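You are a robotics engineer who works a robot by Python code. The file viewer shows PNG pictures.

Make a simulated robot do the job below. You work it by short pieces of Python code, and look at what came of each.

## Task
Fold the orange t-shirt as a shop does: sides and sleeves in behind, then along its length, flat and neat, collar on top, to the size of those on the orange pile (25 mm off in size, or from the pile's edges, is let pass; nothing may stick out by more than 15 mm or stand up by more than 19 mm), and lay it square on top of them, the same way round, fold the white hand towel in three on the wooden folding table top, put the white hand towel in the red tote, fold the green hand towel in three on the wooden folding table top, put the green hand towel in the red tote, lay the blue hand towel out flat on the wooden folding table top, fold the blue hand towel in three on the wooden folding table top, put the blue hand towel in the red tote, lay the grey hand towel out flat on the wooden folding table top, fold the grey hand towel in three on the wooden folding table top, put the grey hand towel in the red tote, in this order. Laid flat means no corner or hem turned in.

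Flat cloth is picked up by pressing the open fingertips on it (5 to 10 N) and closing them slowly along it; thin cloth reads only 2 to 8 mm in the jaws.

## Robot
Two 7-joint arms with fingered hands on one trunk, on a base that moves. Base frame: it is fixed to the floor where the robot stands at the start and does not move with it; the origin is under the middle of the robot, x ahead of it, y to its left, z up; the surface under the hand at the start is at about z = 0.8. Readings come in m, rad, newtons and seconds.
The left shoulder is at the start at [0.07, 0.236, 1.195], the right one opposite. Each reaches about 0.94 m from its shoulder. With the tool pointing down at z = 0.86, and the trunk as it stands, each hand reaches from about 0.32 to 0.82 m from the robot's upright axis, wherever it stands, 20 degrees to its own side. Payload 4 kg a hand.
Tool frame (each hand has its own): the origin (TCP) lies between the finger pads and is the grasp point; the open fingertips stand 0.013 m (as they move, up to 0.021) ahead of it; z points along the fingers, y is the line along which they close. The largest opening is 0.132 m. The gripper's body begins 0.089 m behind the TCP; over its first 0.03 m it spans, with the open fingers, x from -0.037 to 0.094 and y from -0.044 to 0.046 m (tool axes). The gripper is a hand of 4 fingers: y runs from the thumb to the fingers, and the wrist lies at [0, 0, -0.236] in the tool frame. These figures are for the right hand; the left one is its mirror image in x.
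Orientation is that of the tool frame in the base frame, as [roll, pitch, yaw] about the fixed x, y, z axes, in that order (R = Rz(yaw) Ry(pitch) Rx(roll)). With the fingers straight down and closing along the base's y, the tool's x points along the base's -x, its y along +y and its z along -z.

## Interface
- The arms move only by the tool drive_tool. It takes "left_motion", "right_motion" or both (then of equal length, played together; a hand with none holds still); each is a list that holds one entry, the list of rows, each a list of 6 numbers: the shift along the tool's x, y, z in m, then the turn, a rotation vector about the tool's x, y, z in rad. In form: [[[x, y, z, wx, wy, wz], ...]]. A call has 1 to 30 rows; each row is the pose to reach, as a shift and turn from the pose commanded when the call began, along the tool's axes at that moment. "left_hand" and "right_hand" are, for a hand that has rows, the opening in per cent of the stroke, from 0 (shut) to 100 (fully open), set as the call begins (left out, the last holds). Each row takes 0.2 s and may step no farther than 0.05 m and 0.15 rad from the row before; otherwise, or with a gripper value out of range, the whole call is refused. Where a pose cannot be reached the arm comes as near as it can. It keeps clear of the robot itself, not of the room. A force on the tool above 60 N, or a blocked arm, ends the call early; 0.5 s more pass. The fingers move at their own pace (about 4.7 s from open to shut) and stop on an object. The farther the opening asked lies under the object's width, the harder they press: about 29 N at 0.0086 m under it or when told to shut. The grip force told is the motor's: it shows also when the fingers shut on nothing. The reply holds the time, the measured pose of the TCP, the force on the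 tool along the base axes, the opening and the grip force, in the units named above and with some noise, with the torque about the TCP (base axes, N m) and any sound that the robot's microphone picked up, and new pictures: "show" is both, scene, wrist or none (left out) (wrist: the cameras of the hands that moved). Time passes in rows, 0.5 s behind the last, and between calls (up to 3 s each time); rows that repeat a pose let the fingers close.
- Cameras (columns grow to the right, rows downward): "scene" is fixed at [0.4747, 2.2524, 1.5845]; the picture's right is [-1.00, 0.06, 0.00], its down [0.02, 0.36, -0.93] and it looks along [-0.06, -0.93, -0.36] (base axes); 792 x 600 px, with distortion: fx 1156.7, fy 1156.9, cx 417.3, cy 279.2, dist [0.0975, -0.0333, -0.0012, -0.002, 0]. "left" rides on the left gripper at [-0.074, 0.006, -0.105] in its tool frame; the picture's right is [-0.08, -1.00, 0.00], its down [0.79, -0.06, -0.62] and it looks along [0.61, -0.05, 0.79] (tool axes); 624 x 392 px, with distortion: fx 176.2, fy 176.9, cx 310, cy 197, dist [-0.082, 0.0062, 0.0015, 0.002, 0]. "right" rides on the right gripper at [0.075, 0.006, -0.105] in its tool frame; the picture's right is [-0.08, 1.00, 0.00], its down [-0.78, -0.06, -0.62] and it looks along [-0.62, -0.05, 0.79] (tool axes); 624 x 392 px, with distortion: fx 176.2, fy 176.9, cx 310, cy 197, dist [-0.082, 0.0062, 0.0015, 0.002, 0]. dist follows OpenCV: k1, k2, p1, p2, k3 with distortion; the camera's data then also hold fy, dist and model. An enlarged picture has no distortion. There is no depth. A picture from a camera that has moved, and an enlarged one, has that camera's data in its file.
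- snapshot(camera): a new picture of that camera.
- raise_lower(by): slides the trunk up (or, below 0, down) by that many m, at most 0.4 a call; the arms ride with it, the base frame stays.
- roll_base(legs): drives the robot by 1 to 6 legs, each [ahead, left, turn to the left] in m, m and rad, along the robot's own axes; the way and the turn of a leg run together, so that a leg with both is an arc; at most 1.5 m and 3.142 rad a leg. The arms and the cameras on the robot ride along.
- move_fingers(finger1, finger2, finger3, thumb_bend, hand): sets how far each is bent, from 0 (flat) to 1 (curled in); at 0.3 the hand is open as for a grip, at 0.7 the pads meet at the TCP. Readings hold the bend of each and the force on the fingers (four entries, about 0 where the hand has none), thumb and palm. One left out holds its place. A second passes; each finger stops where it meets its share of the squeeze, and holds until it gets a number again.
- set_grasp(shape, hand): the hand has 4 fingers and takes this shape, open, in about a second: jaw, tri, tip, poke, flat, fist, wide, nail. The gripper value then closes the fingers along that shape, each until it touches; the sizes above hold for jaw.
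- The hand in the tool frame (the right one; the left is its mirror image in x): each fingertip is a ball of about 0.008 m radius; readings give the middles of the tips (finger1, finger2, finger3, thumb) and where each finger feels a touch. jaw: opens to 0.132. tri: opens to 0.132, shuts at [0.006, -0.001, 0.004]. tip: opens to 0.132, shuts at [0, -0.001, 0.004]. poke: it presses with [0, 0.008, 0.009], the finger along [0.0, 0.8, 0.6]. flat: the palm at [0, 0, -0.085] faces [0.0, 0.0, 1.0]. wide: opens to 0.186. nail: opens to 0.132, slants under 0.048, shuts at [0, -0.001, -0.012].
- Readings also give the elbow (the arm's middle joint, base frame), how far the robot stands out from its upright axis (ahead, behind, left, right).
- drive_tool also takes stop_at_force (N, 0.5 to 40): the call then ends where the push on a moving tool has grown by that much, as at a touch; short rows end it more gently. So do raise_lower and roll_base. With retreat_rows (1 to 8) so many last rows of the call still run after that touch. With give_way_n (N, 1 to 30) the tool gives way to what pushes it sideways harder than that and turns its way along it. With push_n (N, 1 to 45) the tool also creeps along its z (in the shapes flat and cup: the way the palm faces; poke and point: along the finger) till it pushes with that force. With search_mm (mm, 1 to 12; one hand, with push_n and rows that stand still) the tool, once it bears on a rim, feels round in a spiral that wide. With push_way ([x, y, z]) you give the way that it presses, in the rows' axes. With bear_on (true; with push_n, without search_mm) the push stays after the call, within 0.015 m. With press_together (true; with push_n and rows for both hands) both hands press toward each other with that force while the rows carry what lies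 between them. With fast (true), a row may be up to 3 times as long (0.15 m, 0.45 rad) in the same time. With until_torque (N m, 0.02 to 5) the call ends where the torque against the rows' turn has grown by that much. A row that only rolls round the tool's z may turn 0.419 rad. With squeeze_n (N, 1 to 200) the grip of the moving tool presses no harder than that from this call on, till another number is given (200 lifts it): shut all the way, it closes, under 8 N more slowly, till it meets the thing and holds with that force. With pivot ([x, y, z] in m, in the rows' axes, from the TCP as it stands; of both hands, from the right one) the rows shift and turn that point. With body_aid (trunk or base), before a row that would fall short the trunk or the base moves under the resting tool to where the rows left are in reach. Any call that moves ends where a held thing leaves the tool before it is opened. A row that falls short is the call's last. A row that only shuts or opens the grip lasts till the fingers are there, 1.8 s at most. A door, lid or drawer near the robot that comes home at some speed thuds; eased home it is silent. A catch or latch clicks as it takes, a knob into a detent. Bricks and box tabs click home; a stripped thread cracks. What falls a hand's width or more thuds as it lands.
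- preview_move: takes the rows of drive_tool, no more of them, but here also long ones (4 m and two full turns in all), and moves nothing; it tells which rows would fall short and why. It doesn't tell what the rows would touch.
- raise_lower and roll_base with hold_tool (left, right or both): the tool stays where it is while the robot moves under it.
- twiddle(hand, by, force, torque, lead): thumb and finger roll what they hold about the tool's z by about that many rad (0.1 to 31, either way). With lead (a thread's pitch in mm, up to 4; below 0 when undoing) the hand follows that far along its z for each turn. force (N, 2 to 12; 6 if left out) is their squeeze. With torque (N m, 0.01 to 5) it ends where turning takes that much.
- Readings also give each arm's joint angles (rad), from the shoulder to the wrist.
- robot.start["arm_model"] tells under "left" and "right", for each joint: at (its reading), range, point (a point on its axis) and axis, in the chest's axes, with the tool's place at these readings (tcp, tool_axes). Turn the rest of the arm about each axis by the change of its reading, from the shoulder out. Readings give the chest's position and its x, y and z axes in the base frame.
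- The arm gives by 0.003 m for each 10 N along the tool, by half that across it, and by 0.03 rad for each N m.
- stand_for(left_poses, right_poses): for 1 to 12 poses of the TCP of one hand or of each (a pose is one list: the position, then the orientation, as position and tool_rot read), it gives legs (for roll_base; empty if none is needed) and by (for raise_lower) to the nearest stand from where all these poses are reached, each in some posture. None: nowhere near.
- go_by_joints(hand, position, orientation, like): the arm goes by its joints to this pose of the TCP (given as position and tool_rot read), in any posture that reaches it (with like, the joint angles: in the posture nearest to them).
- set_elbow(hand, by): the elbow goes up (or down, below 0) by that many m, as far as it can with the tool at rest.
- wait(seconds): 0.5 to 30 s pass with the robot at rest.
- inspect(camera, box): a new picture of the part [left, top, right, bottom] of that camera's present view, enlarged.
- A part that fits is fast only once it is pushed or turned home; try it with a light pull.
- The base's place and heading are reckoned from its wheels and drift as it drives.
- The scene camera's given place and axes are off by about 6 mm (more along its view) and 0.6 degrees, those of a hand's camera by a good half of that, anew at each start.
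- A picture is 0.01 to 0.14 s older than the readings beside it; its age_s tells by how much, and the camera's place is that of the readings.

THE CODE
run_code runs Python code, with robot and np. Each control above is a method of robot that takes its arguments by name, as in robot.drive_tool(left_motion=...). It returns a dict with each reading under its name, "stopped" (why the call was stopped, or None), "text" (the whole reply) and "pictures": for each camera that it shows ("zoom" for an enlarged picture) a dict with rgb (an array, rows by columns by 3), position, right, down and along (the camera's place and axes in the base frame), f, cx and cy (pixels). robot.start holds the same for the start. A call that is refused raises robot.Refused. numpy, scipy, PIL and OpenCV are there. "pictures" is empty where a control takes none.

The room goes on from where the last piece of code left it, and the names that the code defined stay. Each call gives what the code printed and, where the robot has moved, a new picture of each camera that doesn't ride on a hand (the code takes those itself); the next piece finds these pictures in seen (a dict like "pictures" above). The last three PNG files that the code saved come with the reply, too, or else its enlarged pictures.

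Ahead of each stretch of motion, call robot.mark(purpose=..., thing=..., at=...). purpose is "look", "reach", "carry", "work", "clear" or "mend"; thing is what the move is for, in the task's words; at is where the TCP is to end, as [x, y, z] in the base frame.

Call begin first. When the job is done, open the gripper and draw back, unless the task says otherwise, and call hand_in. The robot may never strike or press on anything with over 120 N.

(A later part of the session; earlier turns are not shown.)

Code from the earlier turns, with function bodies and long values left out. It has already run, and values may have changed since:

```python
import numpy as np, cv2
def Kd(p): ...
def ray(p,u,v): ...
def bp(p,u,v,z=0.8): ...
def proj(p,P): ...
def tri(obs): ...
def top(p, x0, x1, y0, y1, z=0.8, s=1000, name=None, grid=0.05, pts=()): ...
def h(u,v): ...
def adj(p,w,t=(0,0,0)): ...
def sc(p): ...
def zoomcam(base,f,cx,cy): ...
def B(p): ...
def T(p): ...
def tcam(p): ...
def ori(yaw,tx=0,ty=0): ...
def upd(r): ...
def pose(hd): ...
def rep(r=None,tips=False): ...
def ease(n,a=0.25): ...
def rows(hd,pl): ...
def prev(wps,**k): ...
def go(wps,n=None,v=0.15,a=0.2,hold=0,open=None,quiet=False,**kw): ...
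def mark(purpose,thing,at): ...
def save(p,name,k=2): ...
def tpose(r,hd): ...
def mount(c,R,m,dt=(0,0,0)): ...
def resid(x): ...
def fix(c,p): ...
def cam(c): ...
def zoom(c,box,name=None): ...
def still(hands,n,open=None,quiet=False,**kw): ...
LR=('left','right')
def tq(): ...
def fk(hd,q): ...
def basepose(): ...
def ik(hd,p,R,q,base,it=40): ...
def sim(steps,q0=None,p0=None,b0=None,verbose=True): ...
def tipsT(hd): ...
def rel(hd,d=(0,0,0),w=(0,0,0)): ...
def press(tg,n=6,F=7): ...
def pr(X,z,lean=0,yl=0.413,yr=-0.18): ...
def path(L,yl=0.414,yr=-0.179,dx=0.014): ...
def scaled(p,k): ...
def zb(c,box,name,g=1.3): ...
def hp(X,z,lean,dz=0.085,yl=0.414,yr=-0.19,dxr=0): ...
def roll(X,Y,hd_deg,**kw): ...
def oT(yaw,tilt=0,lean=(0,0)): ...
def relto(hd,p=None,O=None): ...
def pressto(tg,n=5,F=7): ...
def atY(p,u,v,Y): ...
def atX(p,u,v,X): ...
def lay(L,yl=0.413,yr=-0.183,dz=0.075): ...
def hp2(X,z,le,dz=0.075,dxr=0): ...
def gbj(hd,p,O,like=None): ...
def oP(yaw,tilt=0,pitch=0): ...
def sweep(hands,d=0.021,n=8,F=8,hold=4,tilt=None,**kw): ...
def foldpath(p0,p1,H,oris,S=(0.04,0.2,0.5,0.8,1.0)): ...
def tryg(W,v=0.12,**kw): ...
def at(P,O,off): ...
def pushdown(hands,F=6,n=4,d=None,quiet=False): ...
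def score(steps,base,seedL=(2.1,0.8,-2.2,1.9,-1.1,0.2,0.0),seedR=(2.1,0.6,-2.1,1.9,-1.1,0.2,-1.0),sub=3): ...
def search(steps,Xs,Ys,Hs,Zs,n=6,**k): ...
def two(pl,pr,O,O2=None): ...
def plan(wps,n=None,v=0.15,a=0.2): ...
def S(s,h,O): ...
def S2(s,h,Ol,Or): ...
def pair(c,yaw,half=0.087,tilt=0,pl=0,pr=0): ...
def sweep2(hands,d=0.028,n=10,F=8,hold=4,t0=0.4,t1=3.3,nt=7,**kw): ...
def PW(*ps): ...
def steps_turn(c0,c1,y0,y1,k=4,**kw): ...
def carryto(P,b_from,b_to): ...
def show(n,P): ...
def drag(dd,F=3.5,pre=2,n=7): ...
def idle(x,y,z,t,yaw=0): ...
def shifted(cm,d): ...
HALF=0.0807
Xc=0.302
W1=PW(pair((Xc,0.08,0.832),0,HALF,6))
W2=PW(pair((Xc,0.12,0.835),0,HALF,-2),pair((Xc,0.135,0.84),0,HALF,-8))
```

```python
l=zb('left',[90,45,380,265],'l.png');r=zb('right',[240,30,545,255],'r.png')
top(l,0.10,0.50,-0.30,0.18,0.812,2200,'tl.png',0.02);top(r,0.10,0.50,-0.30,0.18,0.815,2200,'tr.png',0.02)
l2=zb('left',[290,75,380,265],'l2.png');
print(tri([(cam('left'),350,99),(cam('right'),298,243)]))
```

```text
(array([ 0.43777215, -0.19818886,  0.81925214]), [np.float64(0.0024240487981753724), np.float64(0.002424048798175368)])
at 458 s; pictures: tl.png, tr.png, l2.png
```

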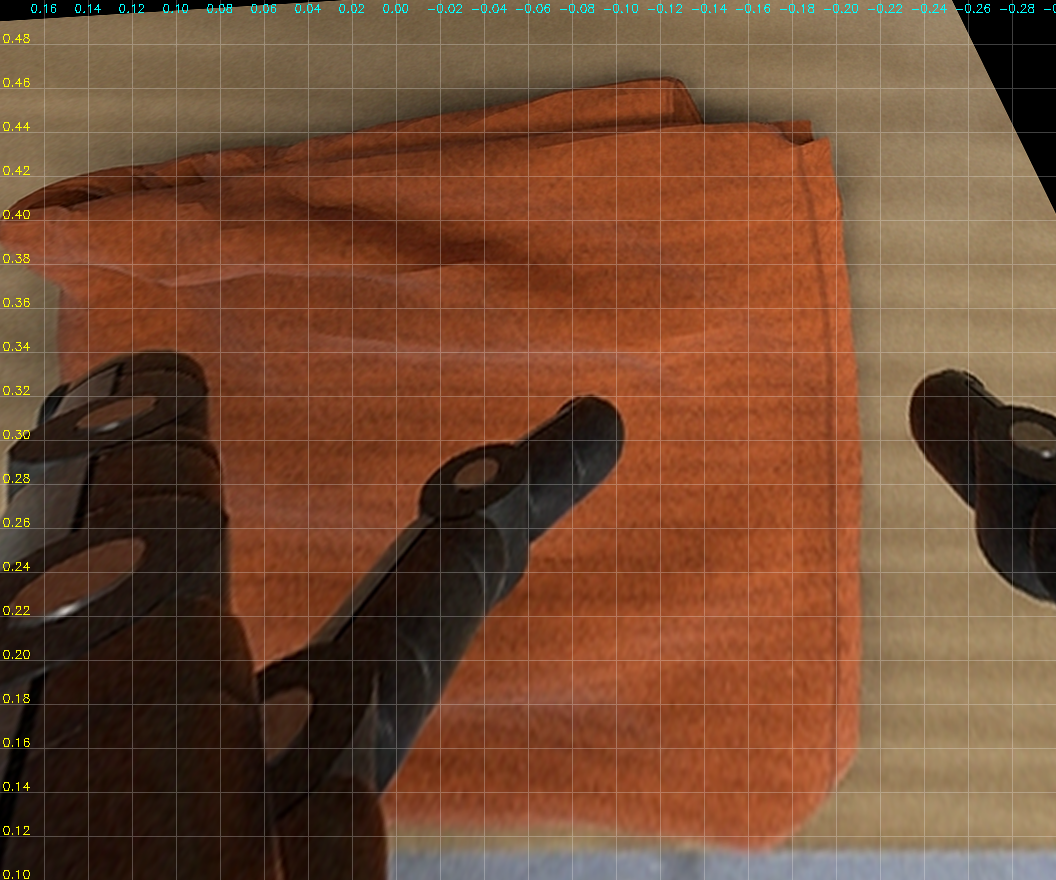

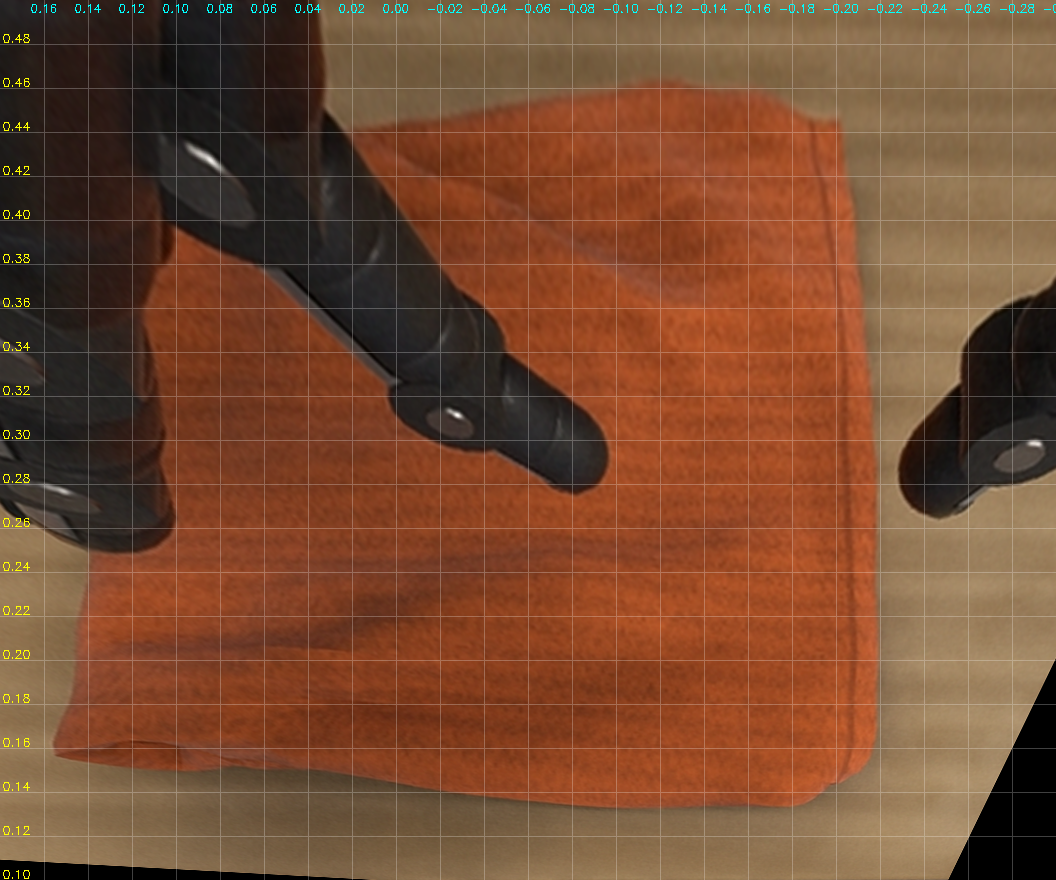

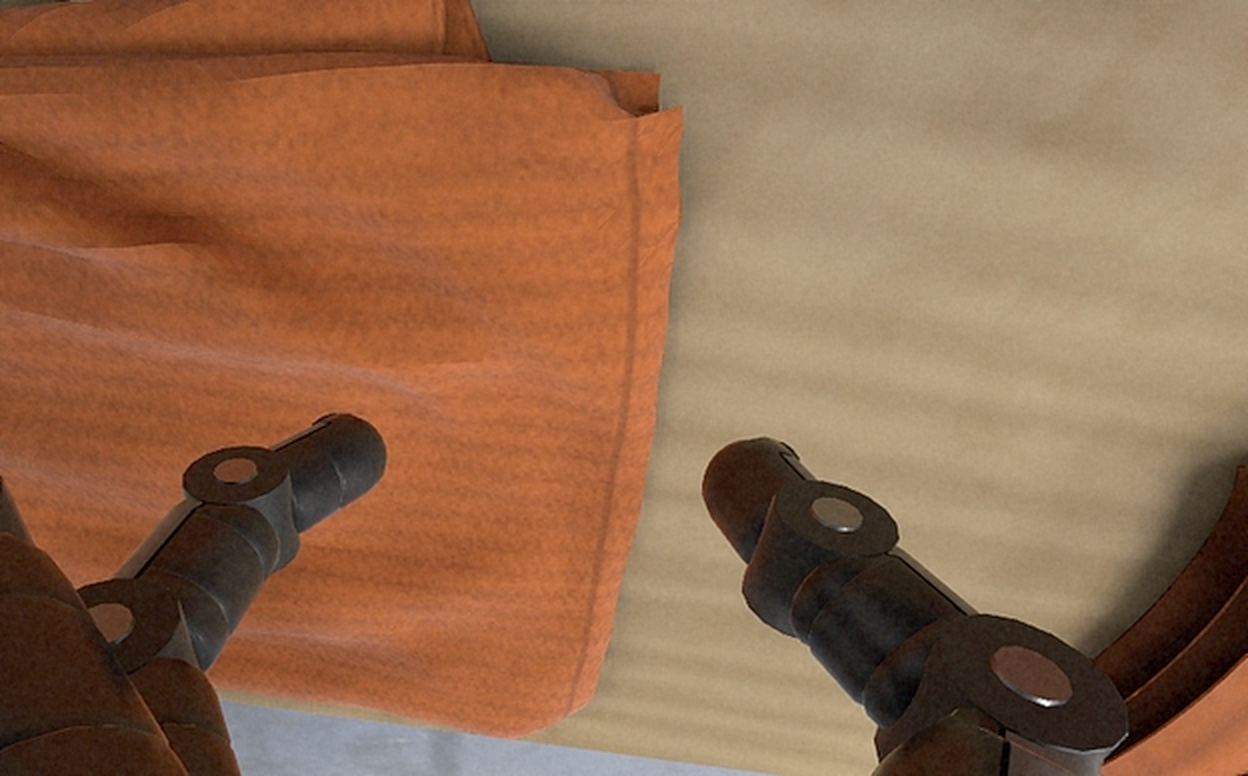

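```python
O=oP(0,-3.0)
pL=np.array([0.41,-0.190,0.0]);pR=np.array([0.177,-0.204,0.0])
mark('mend','orange t-shirt',(0.294,-0.197,0.815))
tryg({'left':[(pL+[0,0,0.87],O),(pL+[0,0,0.83],O)],'right':[(pR+[0,0,0.87],O),(pR+[0,0,0.83],O)]},v=0.12,open=36,quiet=True)
pressto({'left':(None,O),'right':(None,O)},n=6,F=7)
print(tipsT('left').round(3),tipsT('right').round(3))
l=zb('left',[215,80,405,250],'l.png');r=zb('right',[215,75,405,245],'r.png')
```

```text
t 461.4 stopped None base [-0.0411, 0.1905, -0.676] chest z 1.2511
  left [ 0.4097 -0.1892  0.8185] z [-0.    0.05 -1.  ] y [0.   1.   0.05] F [0.5 0.4 4. ] w 0.0475 g 0.1 ff [0.1, 0.0, 0.0, 0.0, 0.1, 0.0] q [ 1.66 -0.   -2.19  1.18 -1.06  0.32 -1.15] elb [0.42 0.05 1.26]
  right [ 0.1771 -0.2032  0.8168] z [ 0.    0.05 -1.  ] y [-0.    1.    0.05] F [-0.1  0.5  0.5] w 0.0484 g 0.0 ff [0.0, 0.1, 0.0, 0.0, 0.0, 0.0] q [ 1.64  0.59 -2.08  2.02 -1.09 -0.11  0.61] elb [-0.04 -0.36  1.26]
   left tool torque [-0.08  0.   -0.01] tool F [-0.5  0.6 -4. ]
   right tool torque [0.08 0.02 0.  ] tool F [ 0.1  0.5 -0.5]
[[ 0.433 -0.087  0.837]
 [ 0.41  -0.157  0.816]
 [ 0.387 -0.089  0.835]
 [ 0.409 -0.222  0.813]] [[ 0.154 -0.101  0.835]
 [ 0.177 -0.171  0.813]
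 [ 0.199 -0.102  0.835]
 [ 0.178 -0.235  0.812]]
at 461 s; pictures: scene, l.png, r.png
```

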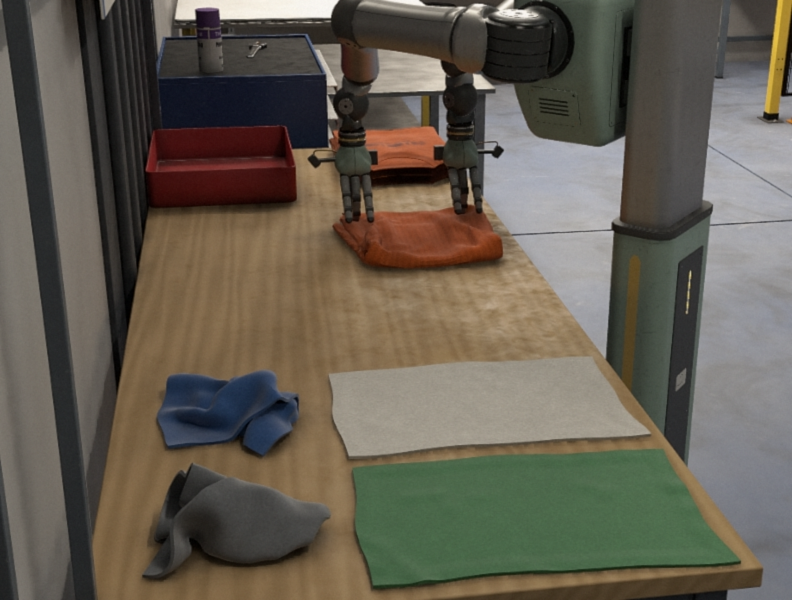

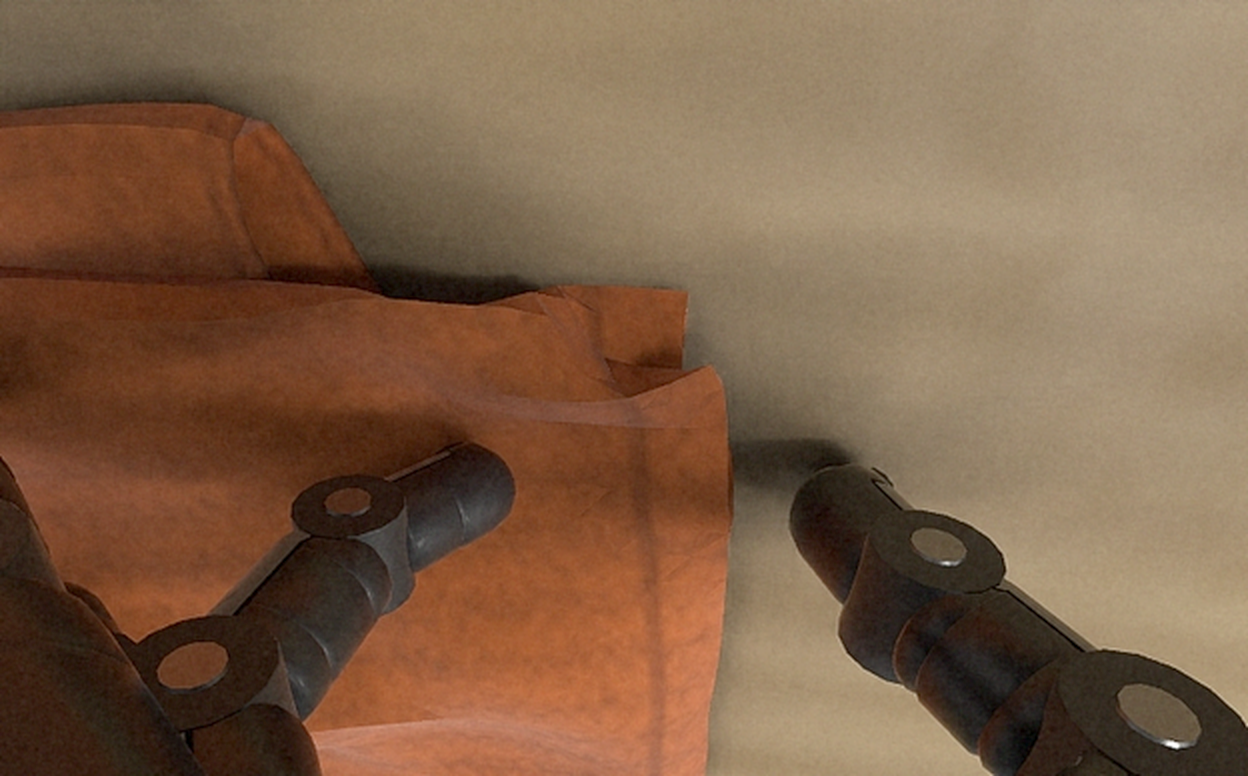

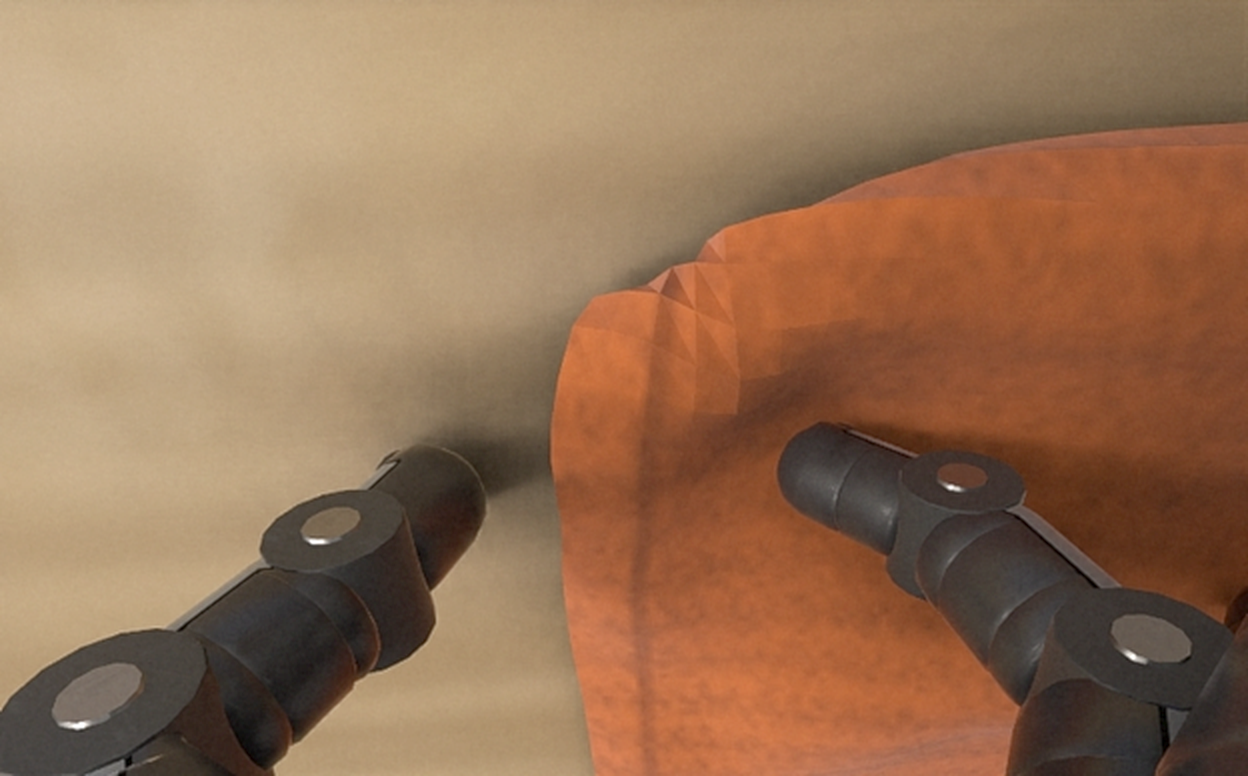

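```python
sweep2(LR,d=-0.022,n=9,t0={'left':-2.0,'right':-0.8},t1={'left':-4.5,'right':-3.8},nt=6,hold=4)
l=zb('left',[215,80,405,250],'l.png');r=zb('right',[215,75,405,245],'r.png')
```

```text
t 464.5 stopped None base [-0.0411, 0.1905, -0.676] chest z 1.251
  left [ 0.4096 -0.1682  0.8181] z [-0.    0.13 -0.99] y [0.   0.99 0.13] F [-0.6 -0.9  6.9] w 0.0 g 29.1 ff [0.1, 0.1, 0.1, 0.0, 0.0, 0.0] q [ 1.66 -0.01 -2.21  1.18 -1.12  0.37 -1.16] elb [0.42 0.05 1.26]
    tips [[-0.0231, 0.1015, -0.0115], [0.0001, 0.0128, 0.005], [0.023, 0.0987, -0.0084], [0.0001, -0.0064, 0.004]] [0.01, 0.68, 0.04, 0.7]
  right [ 0.1771 -0.1807  0.8144] z [ 0.01  0.12 -0.99] y [-0.    0.99  0.12] F [0.3 0.1 5.6] w 0.0013 g 29.1 ff [0.1, 0.0, 0.0, 0.1, 0.7, 0.0] q [ 1.61  0.6  -2.05  2.03 -1.06 -0.08  0.61] elb [-0.04 -0.36  1.25]
    tips [[0.0234, 0.0979, -0.0083], [0.0003, 0.0099, 0.0053], [-0.0234, 0.0982, -0.0091], [0.0, -0.0074, 0.0042]] [0.06, 0.69, 0.06, 0.7]
at 466 s; pictures: scene, l.png, r.png
```

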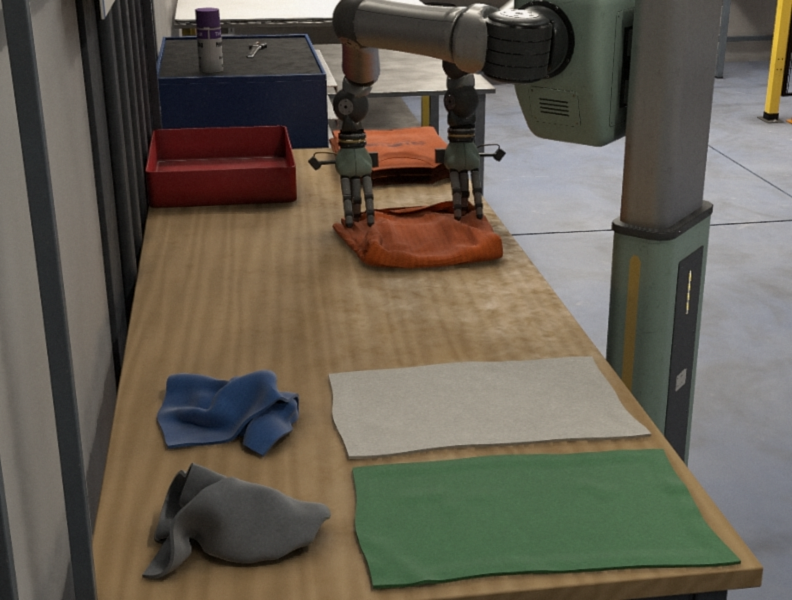

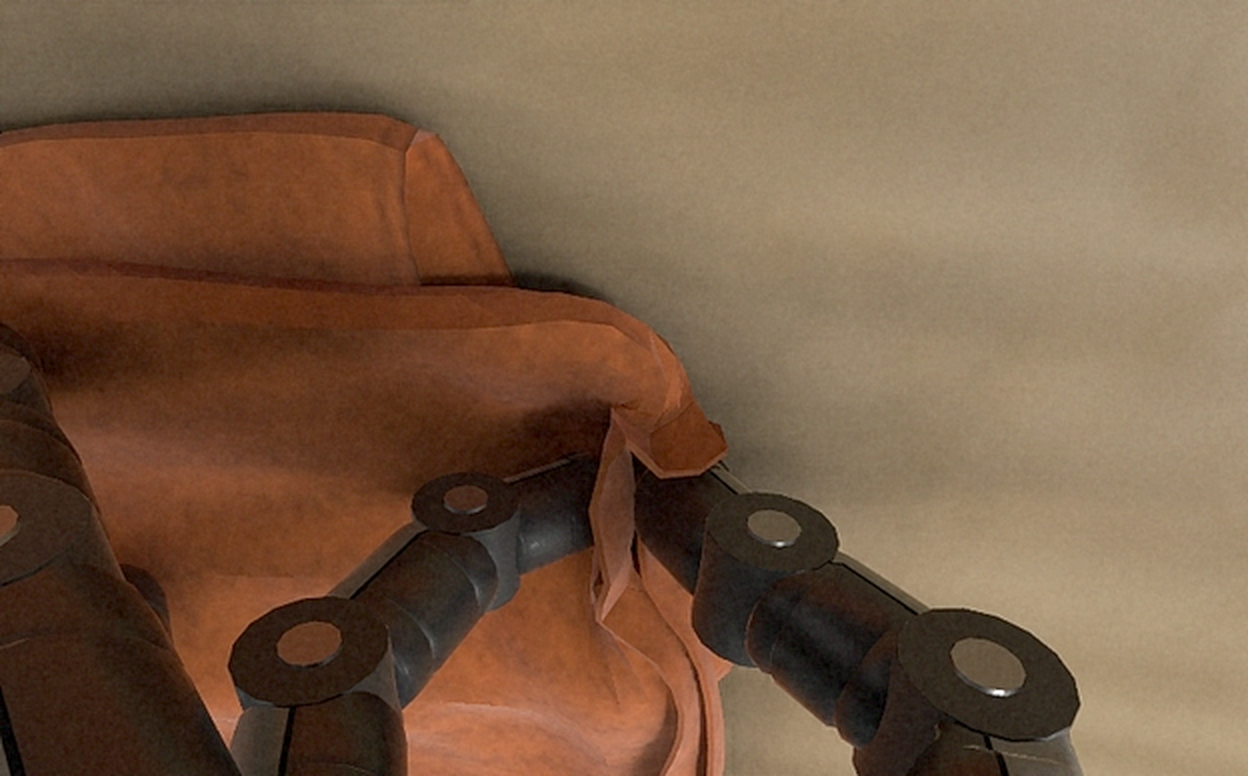

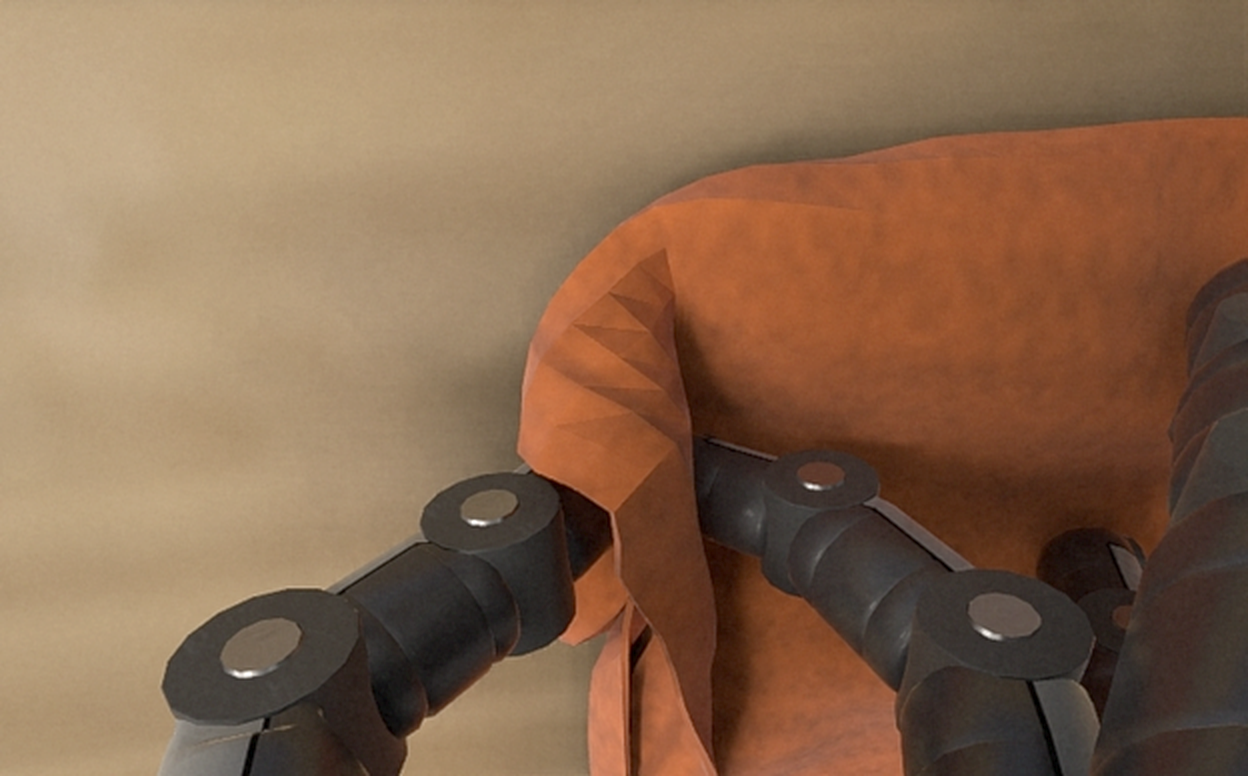

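```python
HH=np.linalg.norm(pose('left')[0]-pose('right')[0])/2;print(HH)
def hem(Y,z,tilt,dx=0,h=None):
    h=h or 0.1163
    return {'left':(np.array([0.2934+dx+h,Y+0.006,z]),oP(0,tilt)),'right':(np.array([0.2934+dx-h,Y-0.006,z]),oP(0,tilt))}
mark('mend','orange t-shirt',(0.293,-0.15,0.89))
tryg(PW(hem(-0.172,0.845,-6),hem(-0.155,0.89,-4)),v=0.08)
l=zb('left',[190,70,430,270],'l.png');r=zb('right',[190,65,430,265],'r.png');s=zb('scene',[310,150,530,280],'s.png',1.2)
```

```text
0.11644047835697001
t 468.2 stopped None base [-0.0411, 0.1905, -0.676] chest z 1.2523
  left [ 0.4102 -0.148   0.8876] z [-0.    0.08 -1.  ] y [0.   1.   0.08] F [-0.2 -0.1  0.3] w 0.0004 g 28.8 ff [0.0, 0.0, 0.0, 0.0, 0.0, 0.1] q [ 1.8   0.14 -2.11  1.45 -1.16  0.32 -1.08] elb [0.45 0.09 1.32]
  right [ 0.1772 -0.1614  0.8874] z [-0.01  0.07 -1.  ] y [-0.    1.    0.07] F [ 0.2  0.7 -0.5] w 0.0013 g 29.2 ff [0.0, 0.0, 0.0, 0.0, 0.0, 0.0] q [ 1.75  0.56 -1.97  2.17 -1.19  0.01  0.81] elb [-0.03 -0.35  1.3 ]
at 469 s; pictures: scene, l.png, r.png, s.png
```

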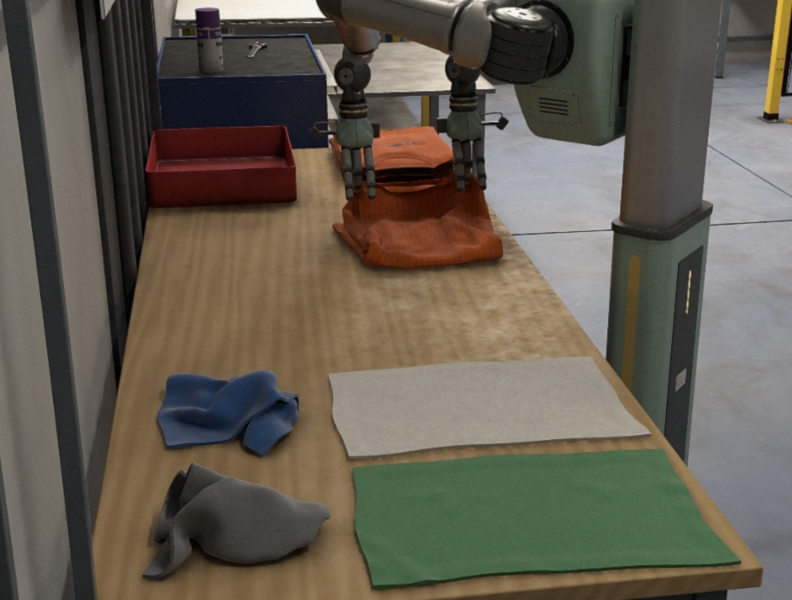

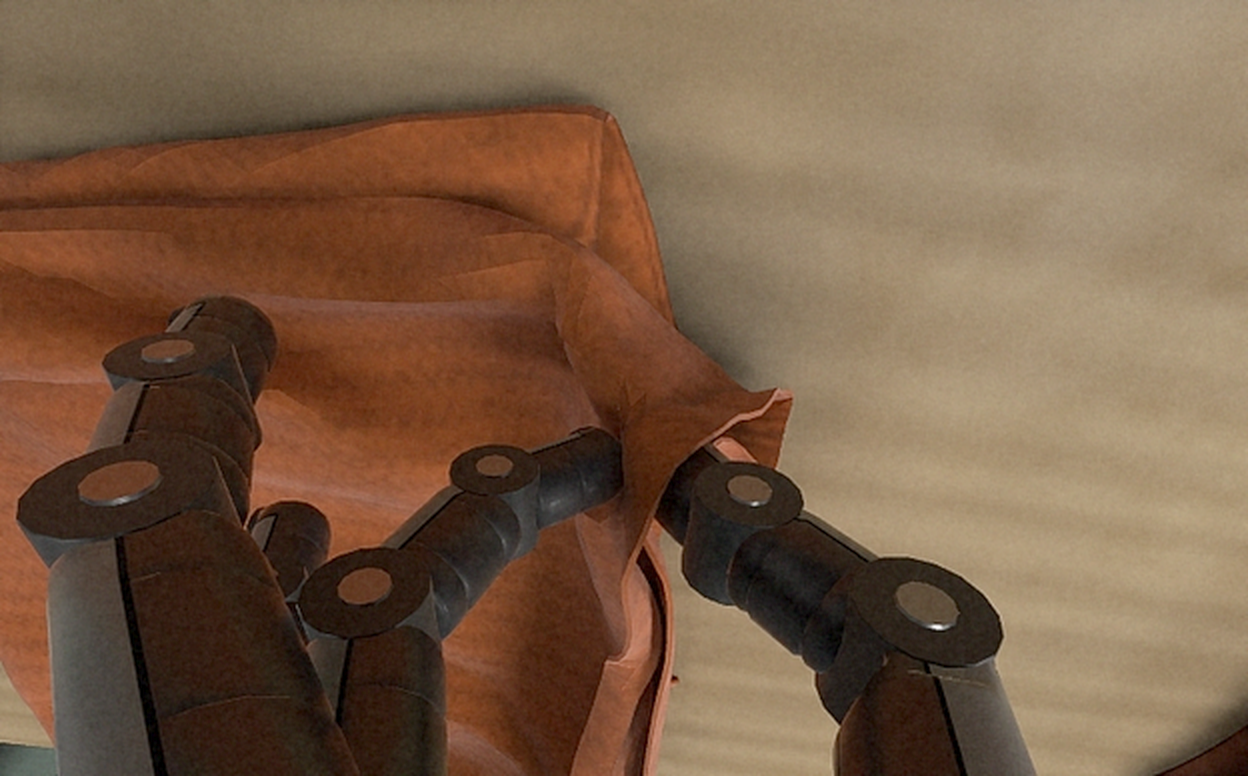

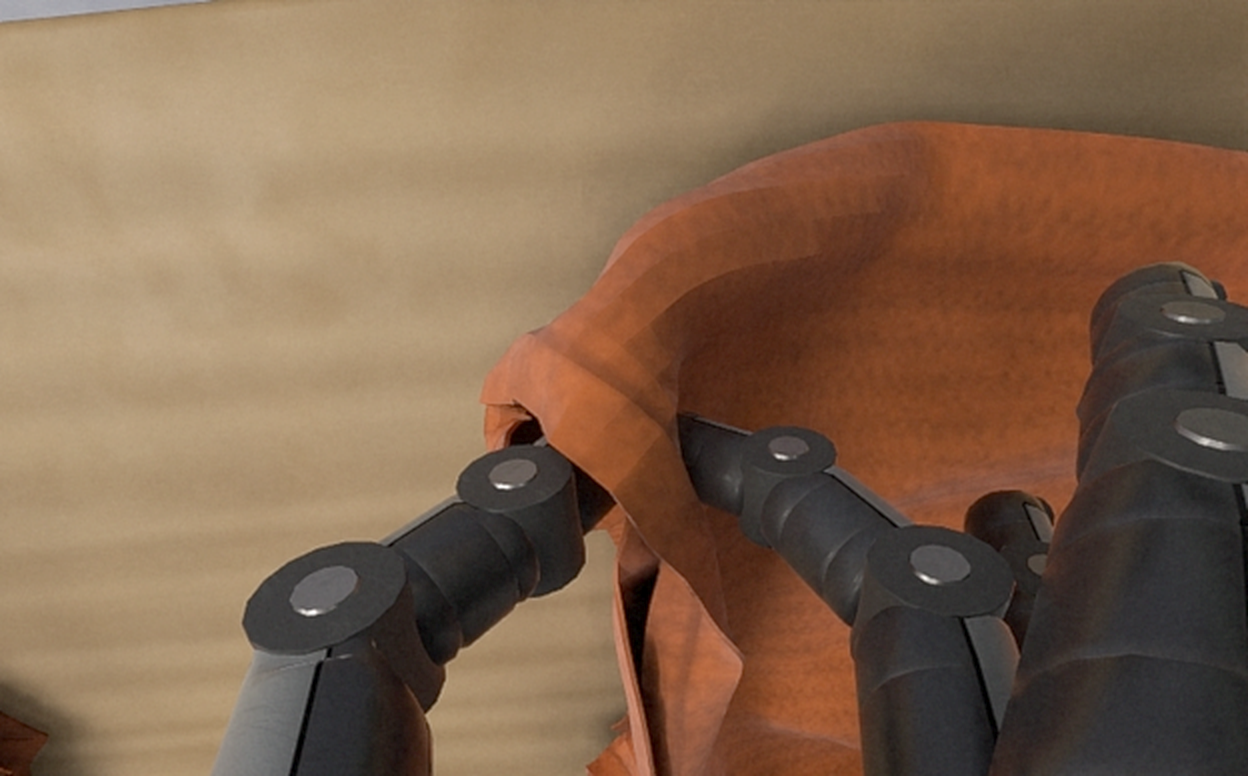

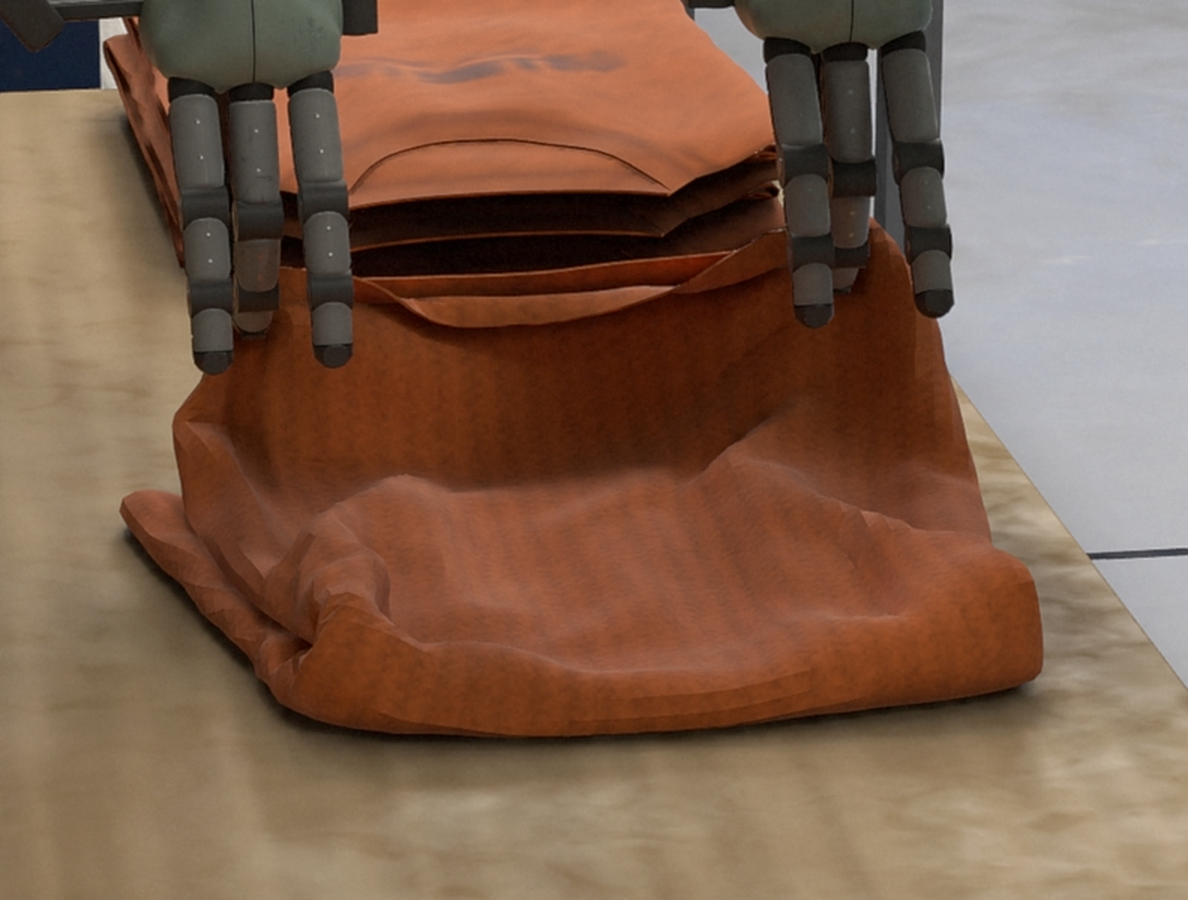

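```python
mark('mend','orange t-shirt',(0.293,0.30,1.065))
tryg(PW(hem(-0.11,0.975,-2),hem(-0.03,1.062,0)),v=0.14,quiet=True)
b=basepose()
roll(b[0],b[1]+0.33,b[2])
l=zb('left',None,'l.png');r=zb('right',None,'r.png');s=zb('scene',[300,60,580,330],'s.png',1.2)
```

```text
t 475.0 stopped None base [-0.0697, 0.526, -0.677] chest z 1.253
  left [0.4087 0.3122 1.0617] z [ 0. -0. -1.] y [ 0.  1. -0.] F [-0.2 -0.3  0.4] w 0.0004 g 29.6 ff [0.0, 0.0, 0.0, 0.0, 0.0, 0.1] q [ 2.23  0.56 -2.    2.05 -1.26  0.45 -0.94] elb [0.48 0.59 1.43]
  right [0.1758 0.3015 1.0615] z [ 0. -0. -1.] y [ 0.  1. -0.] F [ 0.   0.1 -0.6] w 0.0013 g 28.9 ff [0.0, 0.1, 0.0, 0.0, 0.0, 0.0] q [ 2.2   0.28 -1.66  2.38 -1.18  0.46  1.4 ] elb [0.02 0.07 1.45]
base now [ -0.021   0.53  -44.039   1.253]
at 475 s; pictures: scene, l.png, r.png, s.png
```

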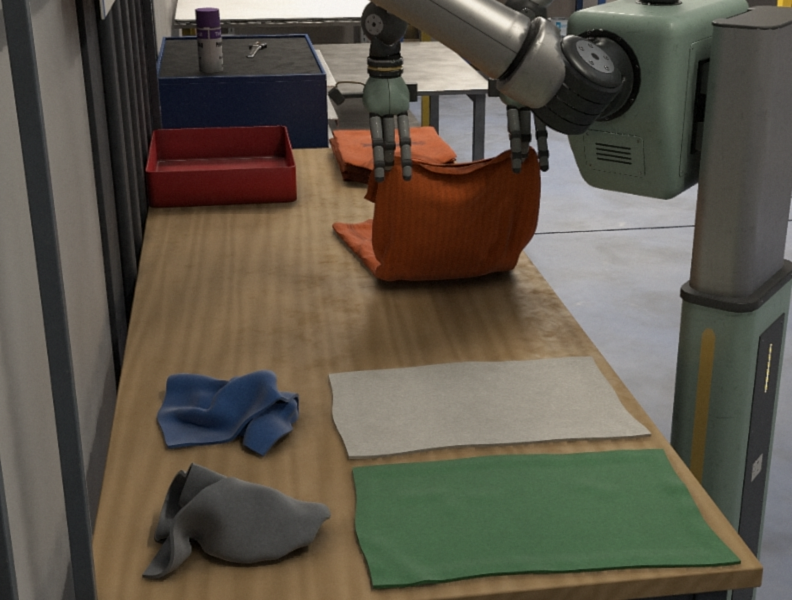

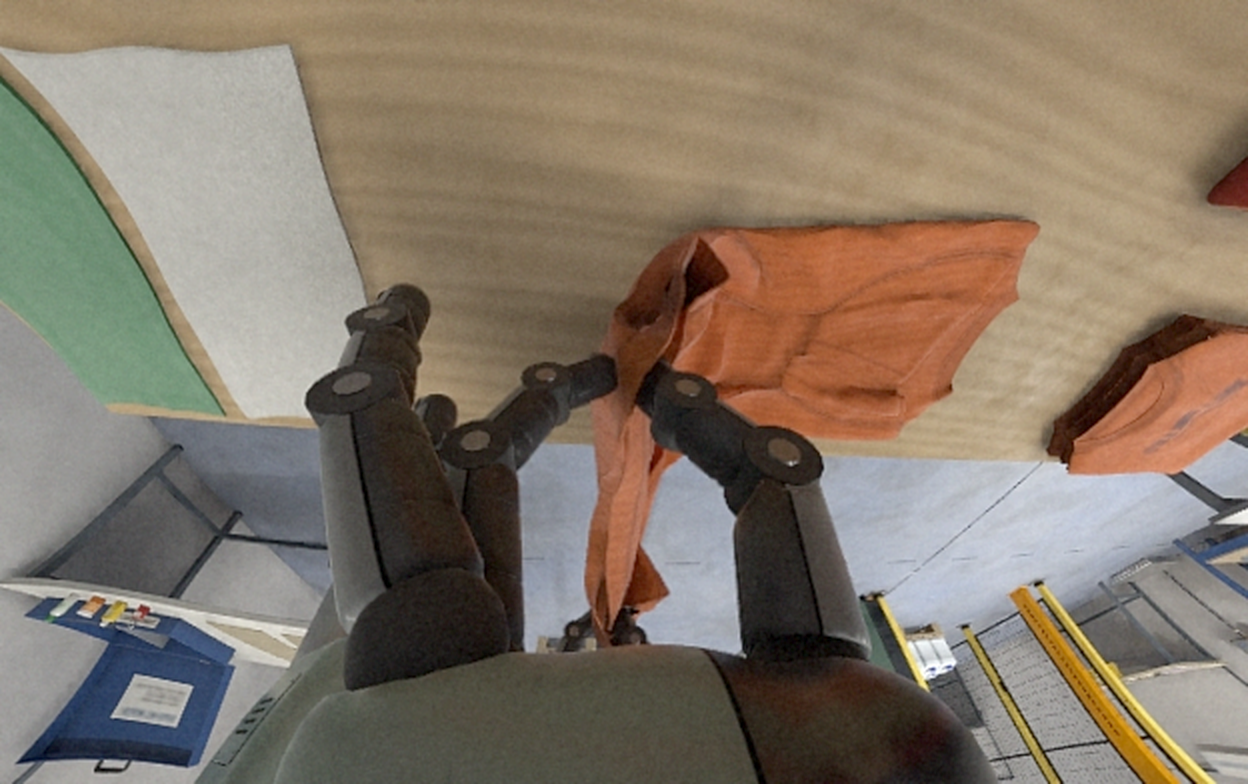

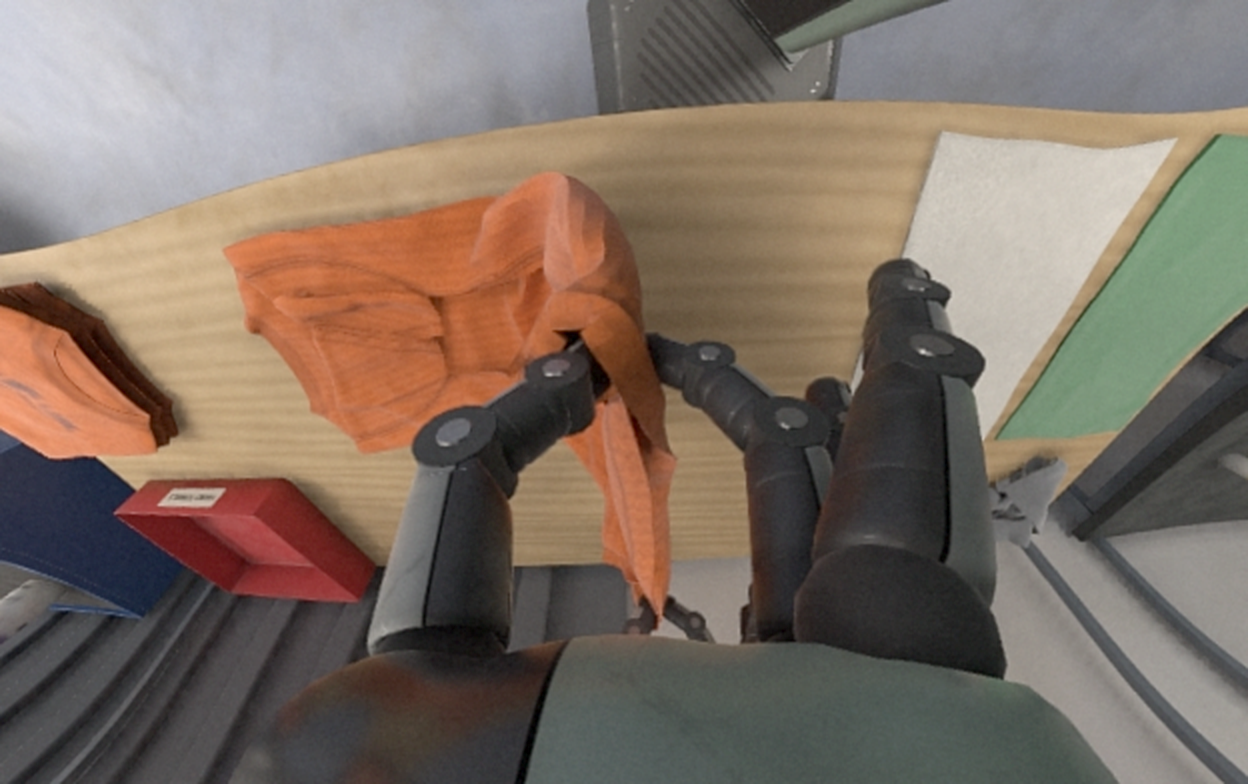

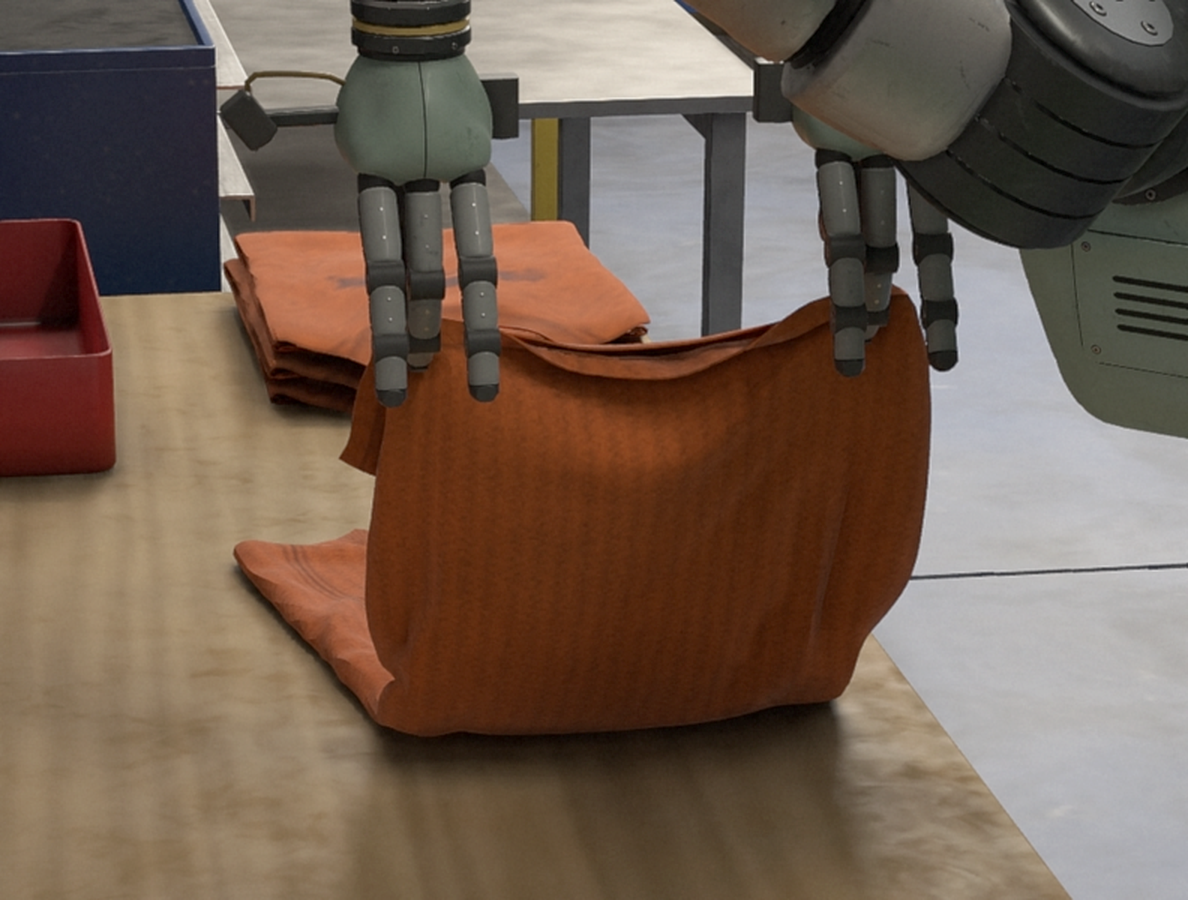

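```python
l=zb('left',[280,90,420,230],'l.png');r=zb('right',[220,70,380,320],'r.png');s=zb('scene',[340,140,440,230],'s.png',1.5)
```

```text
at 475 s; pictures: l.png, r.png, s.png
```

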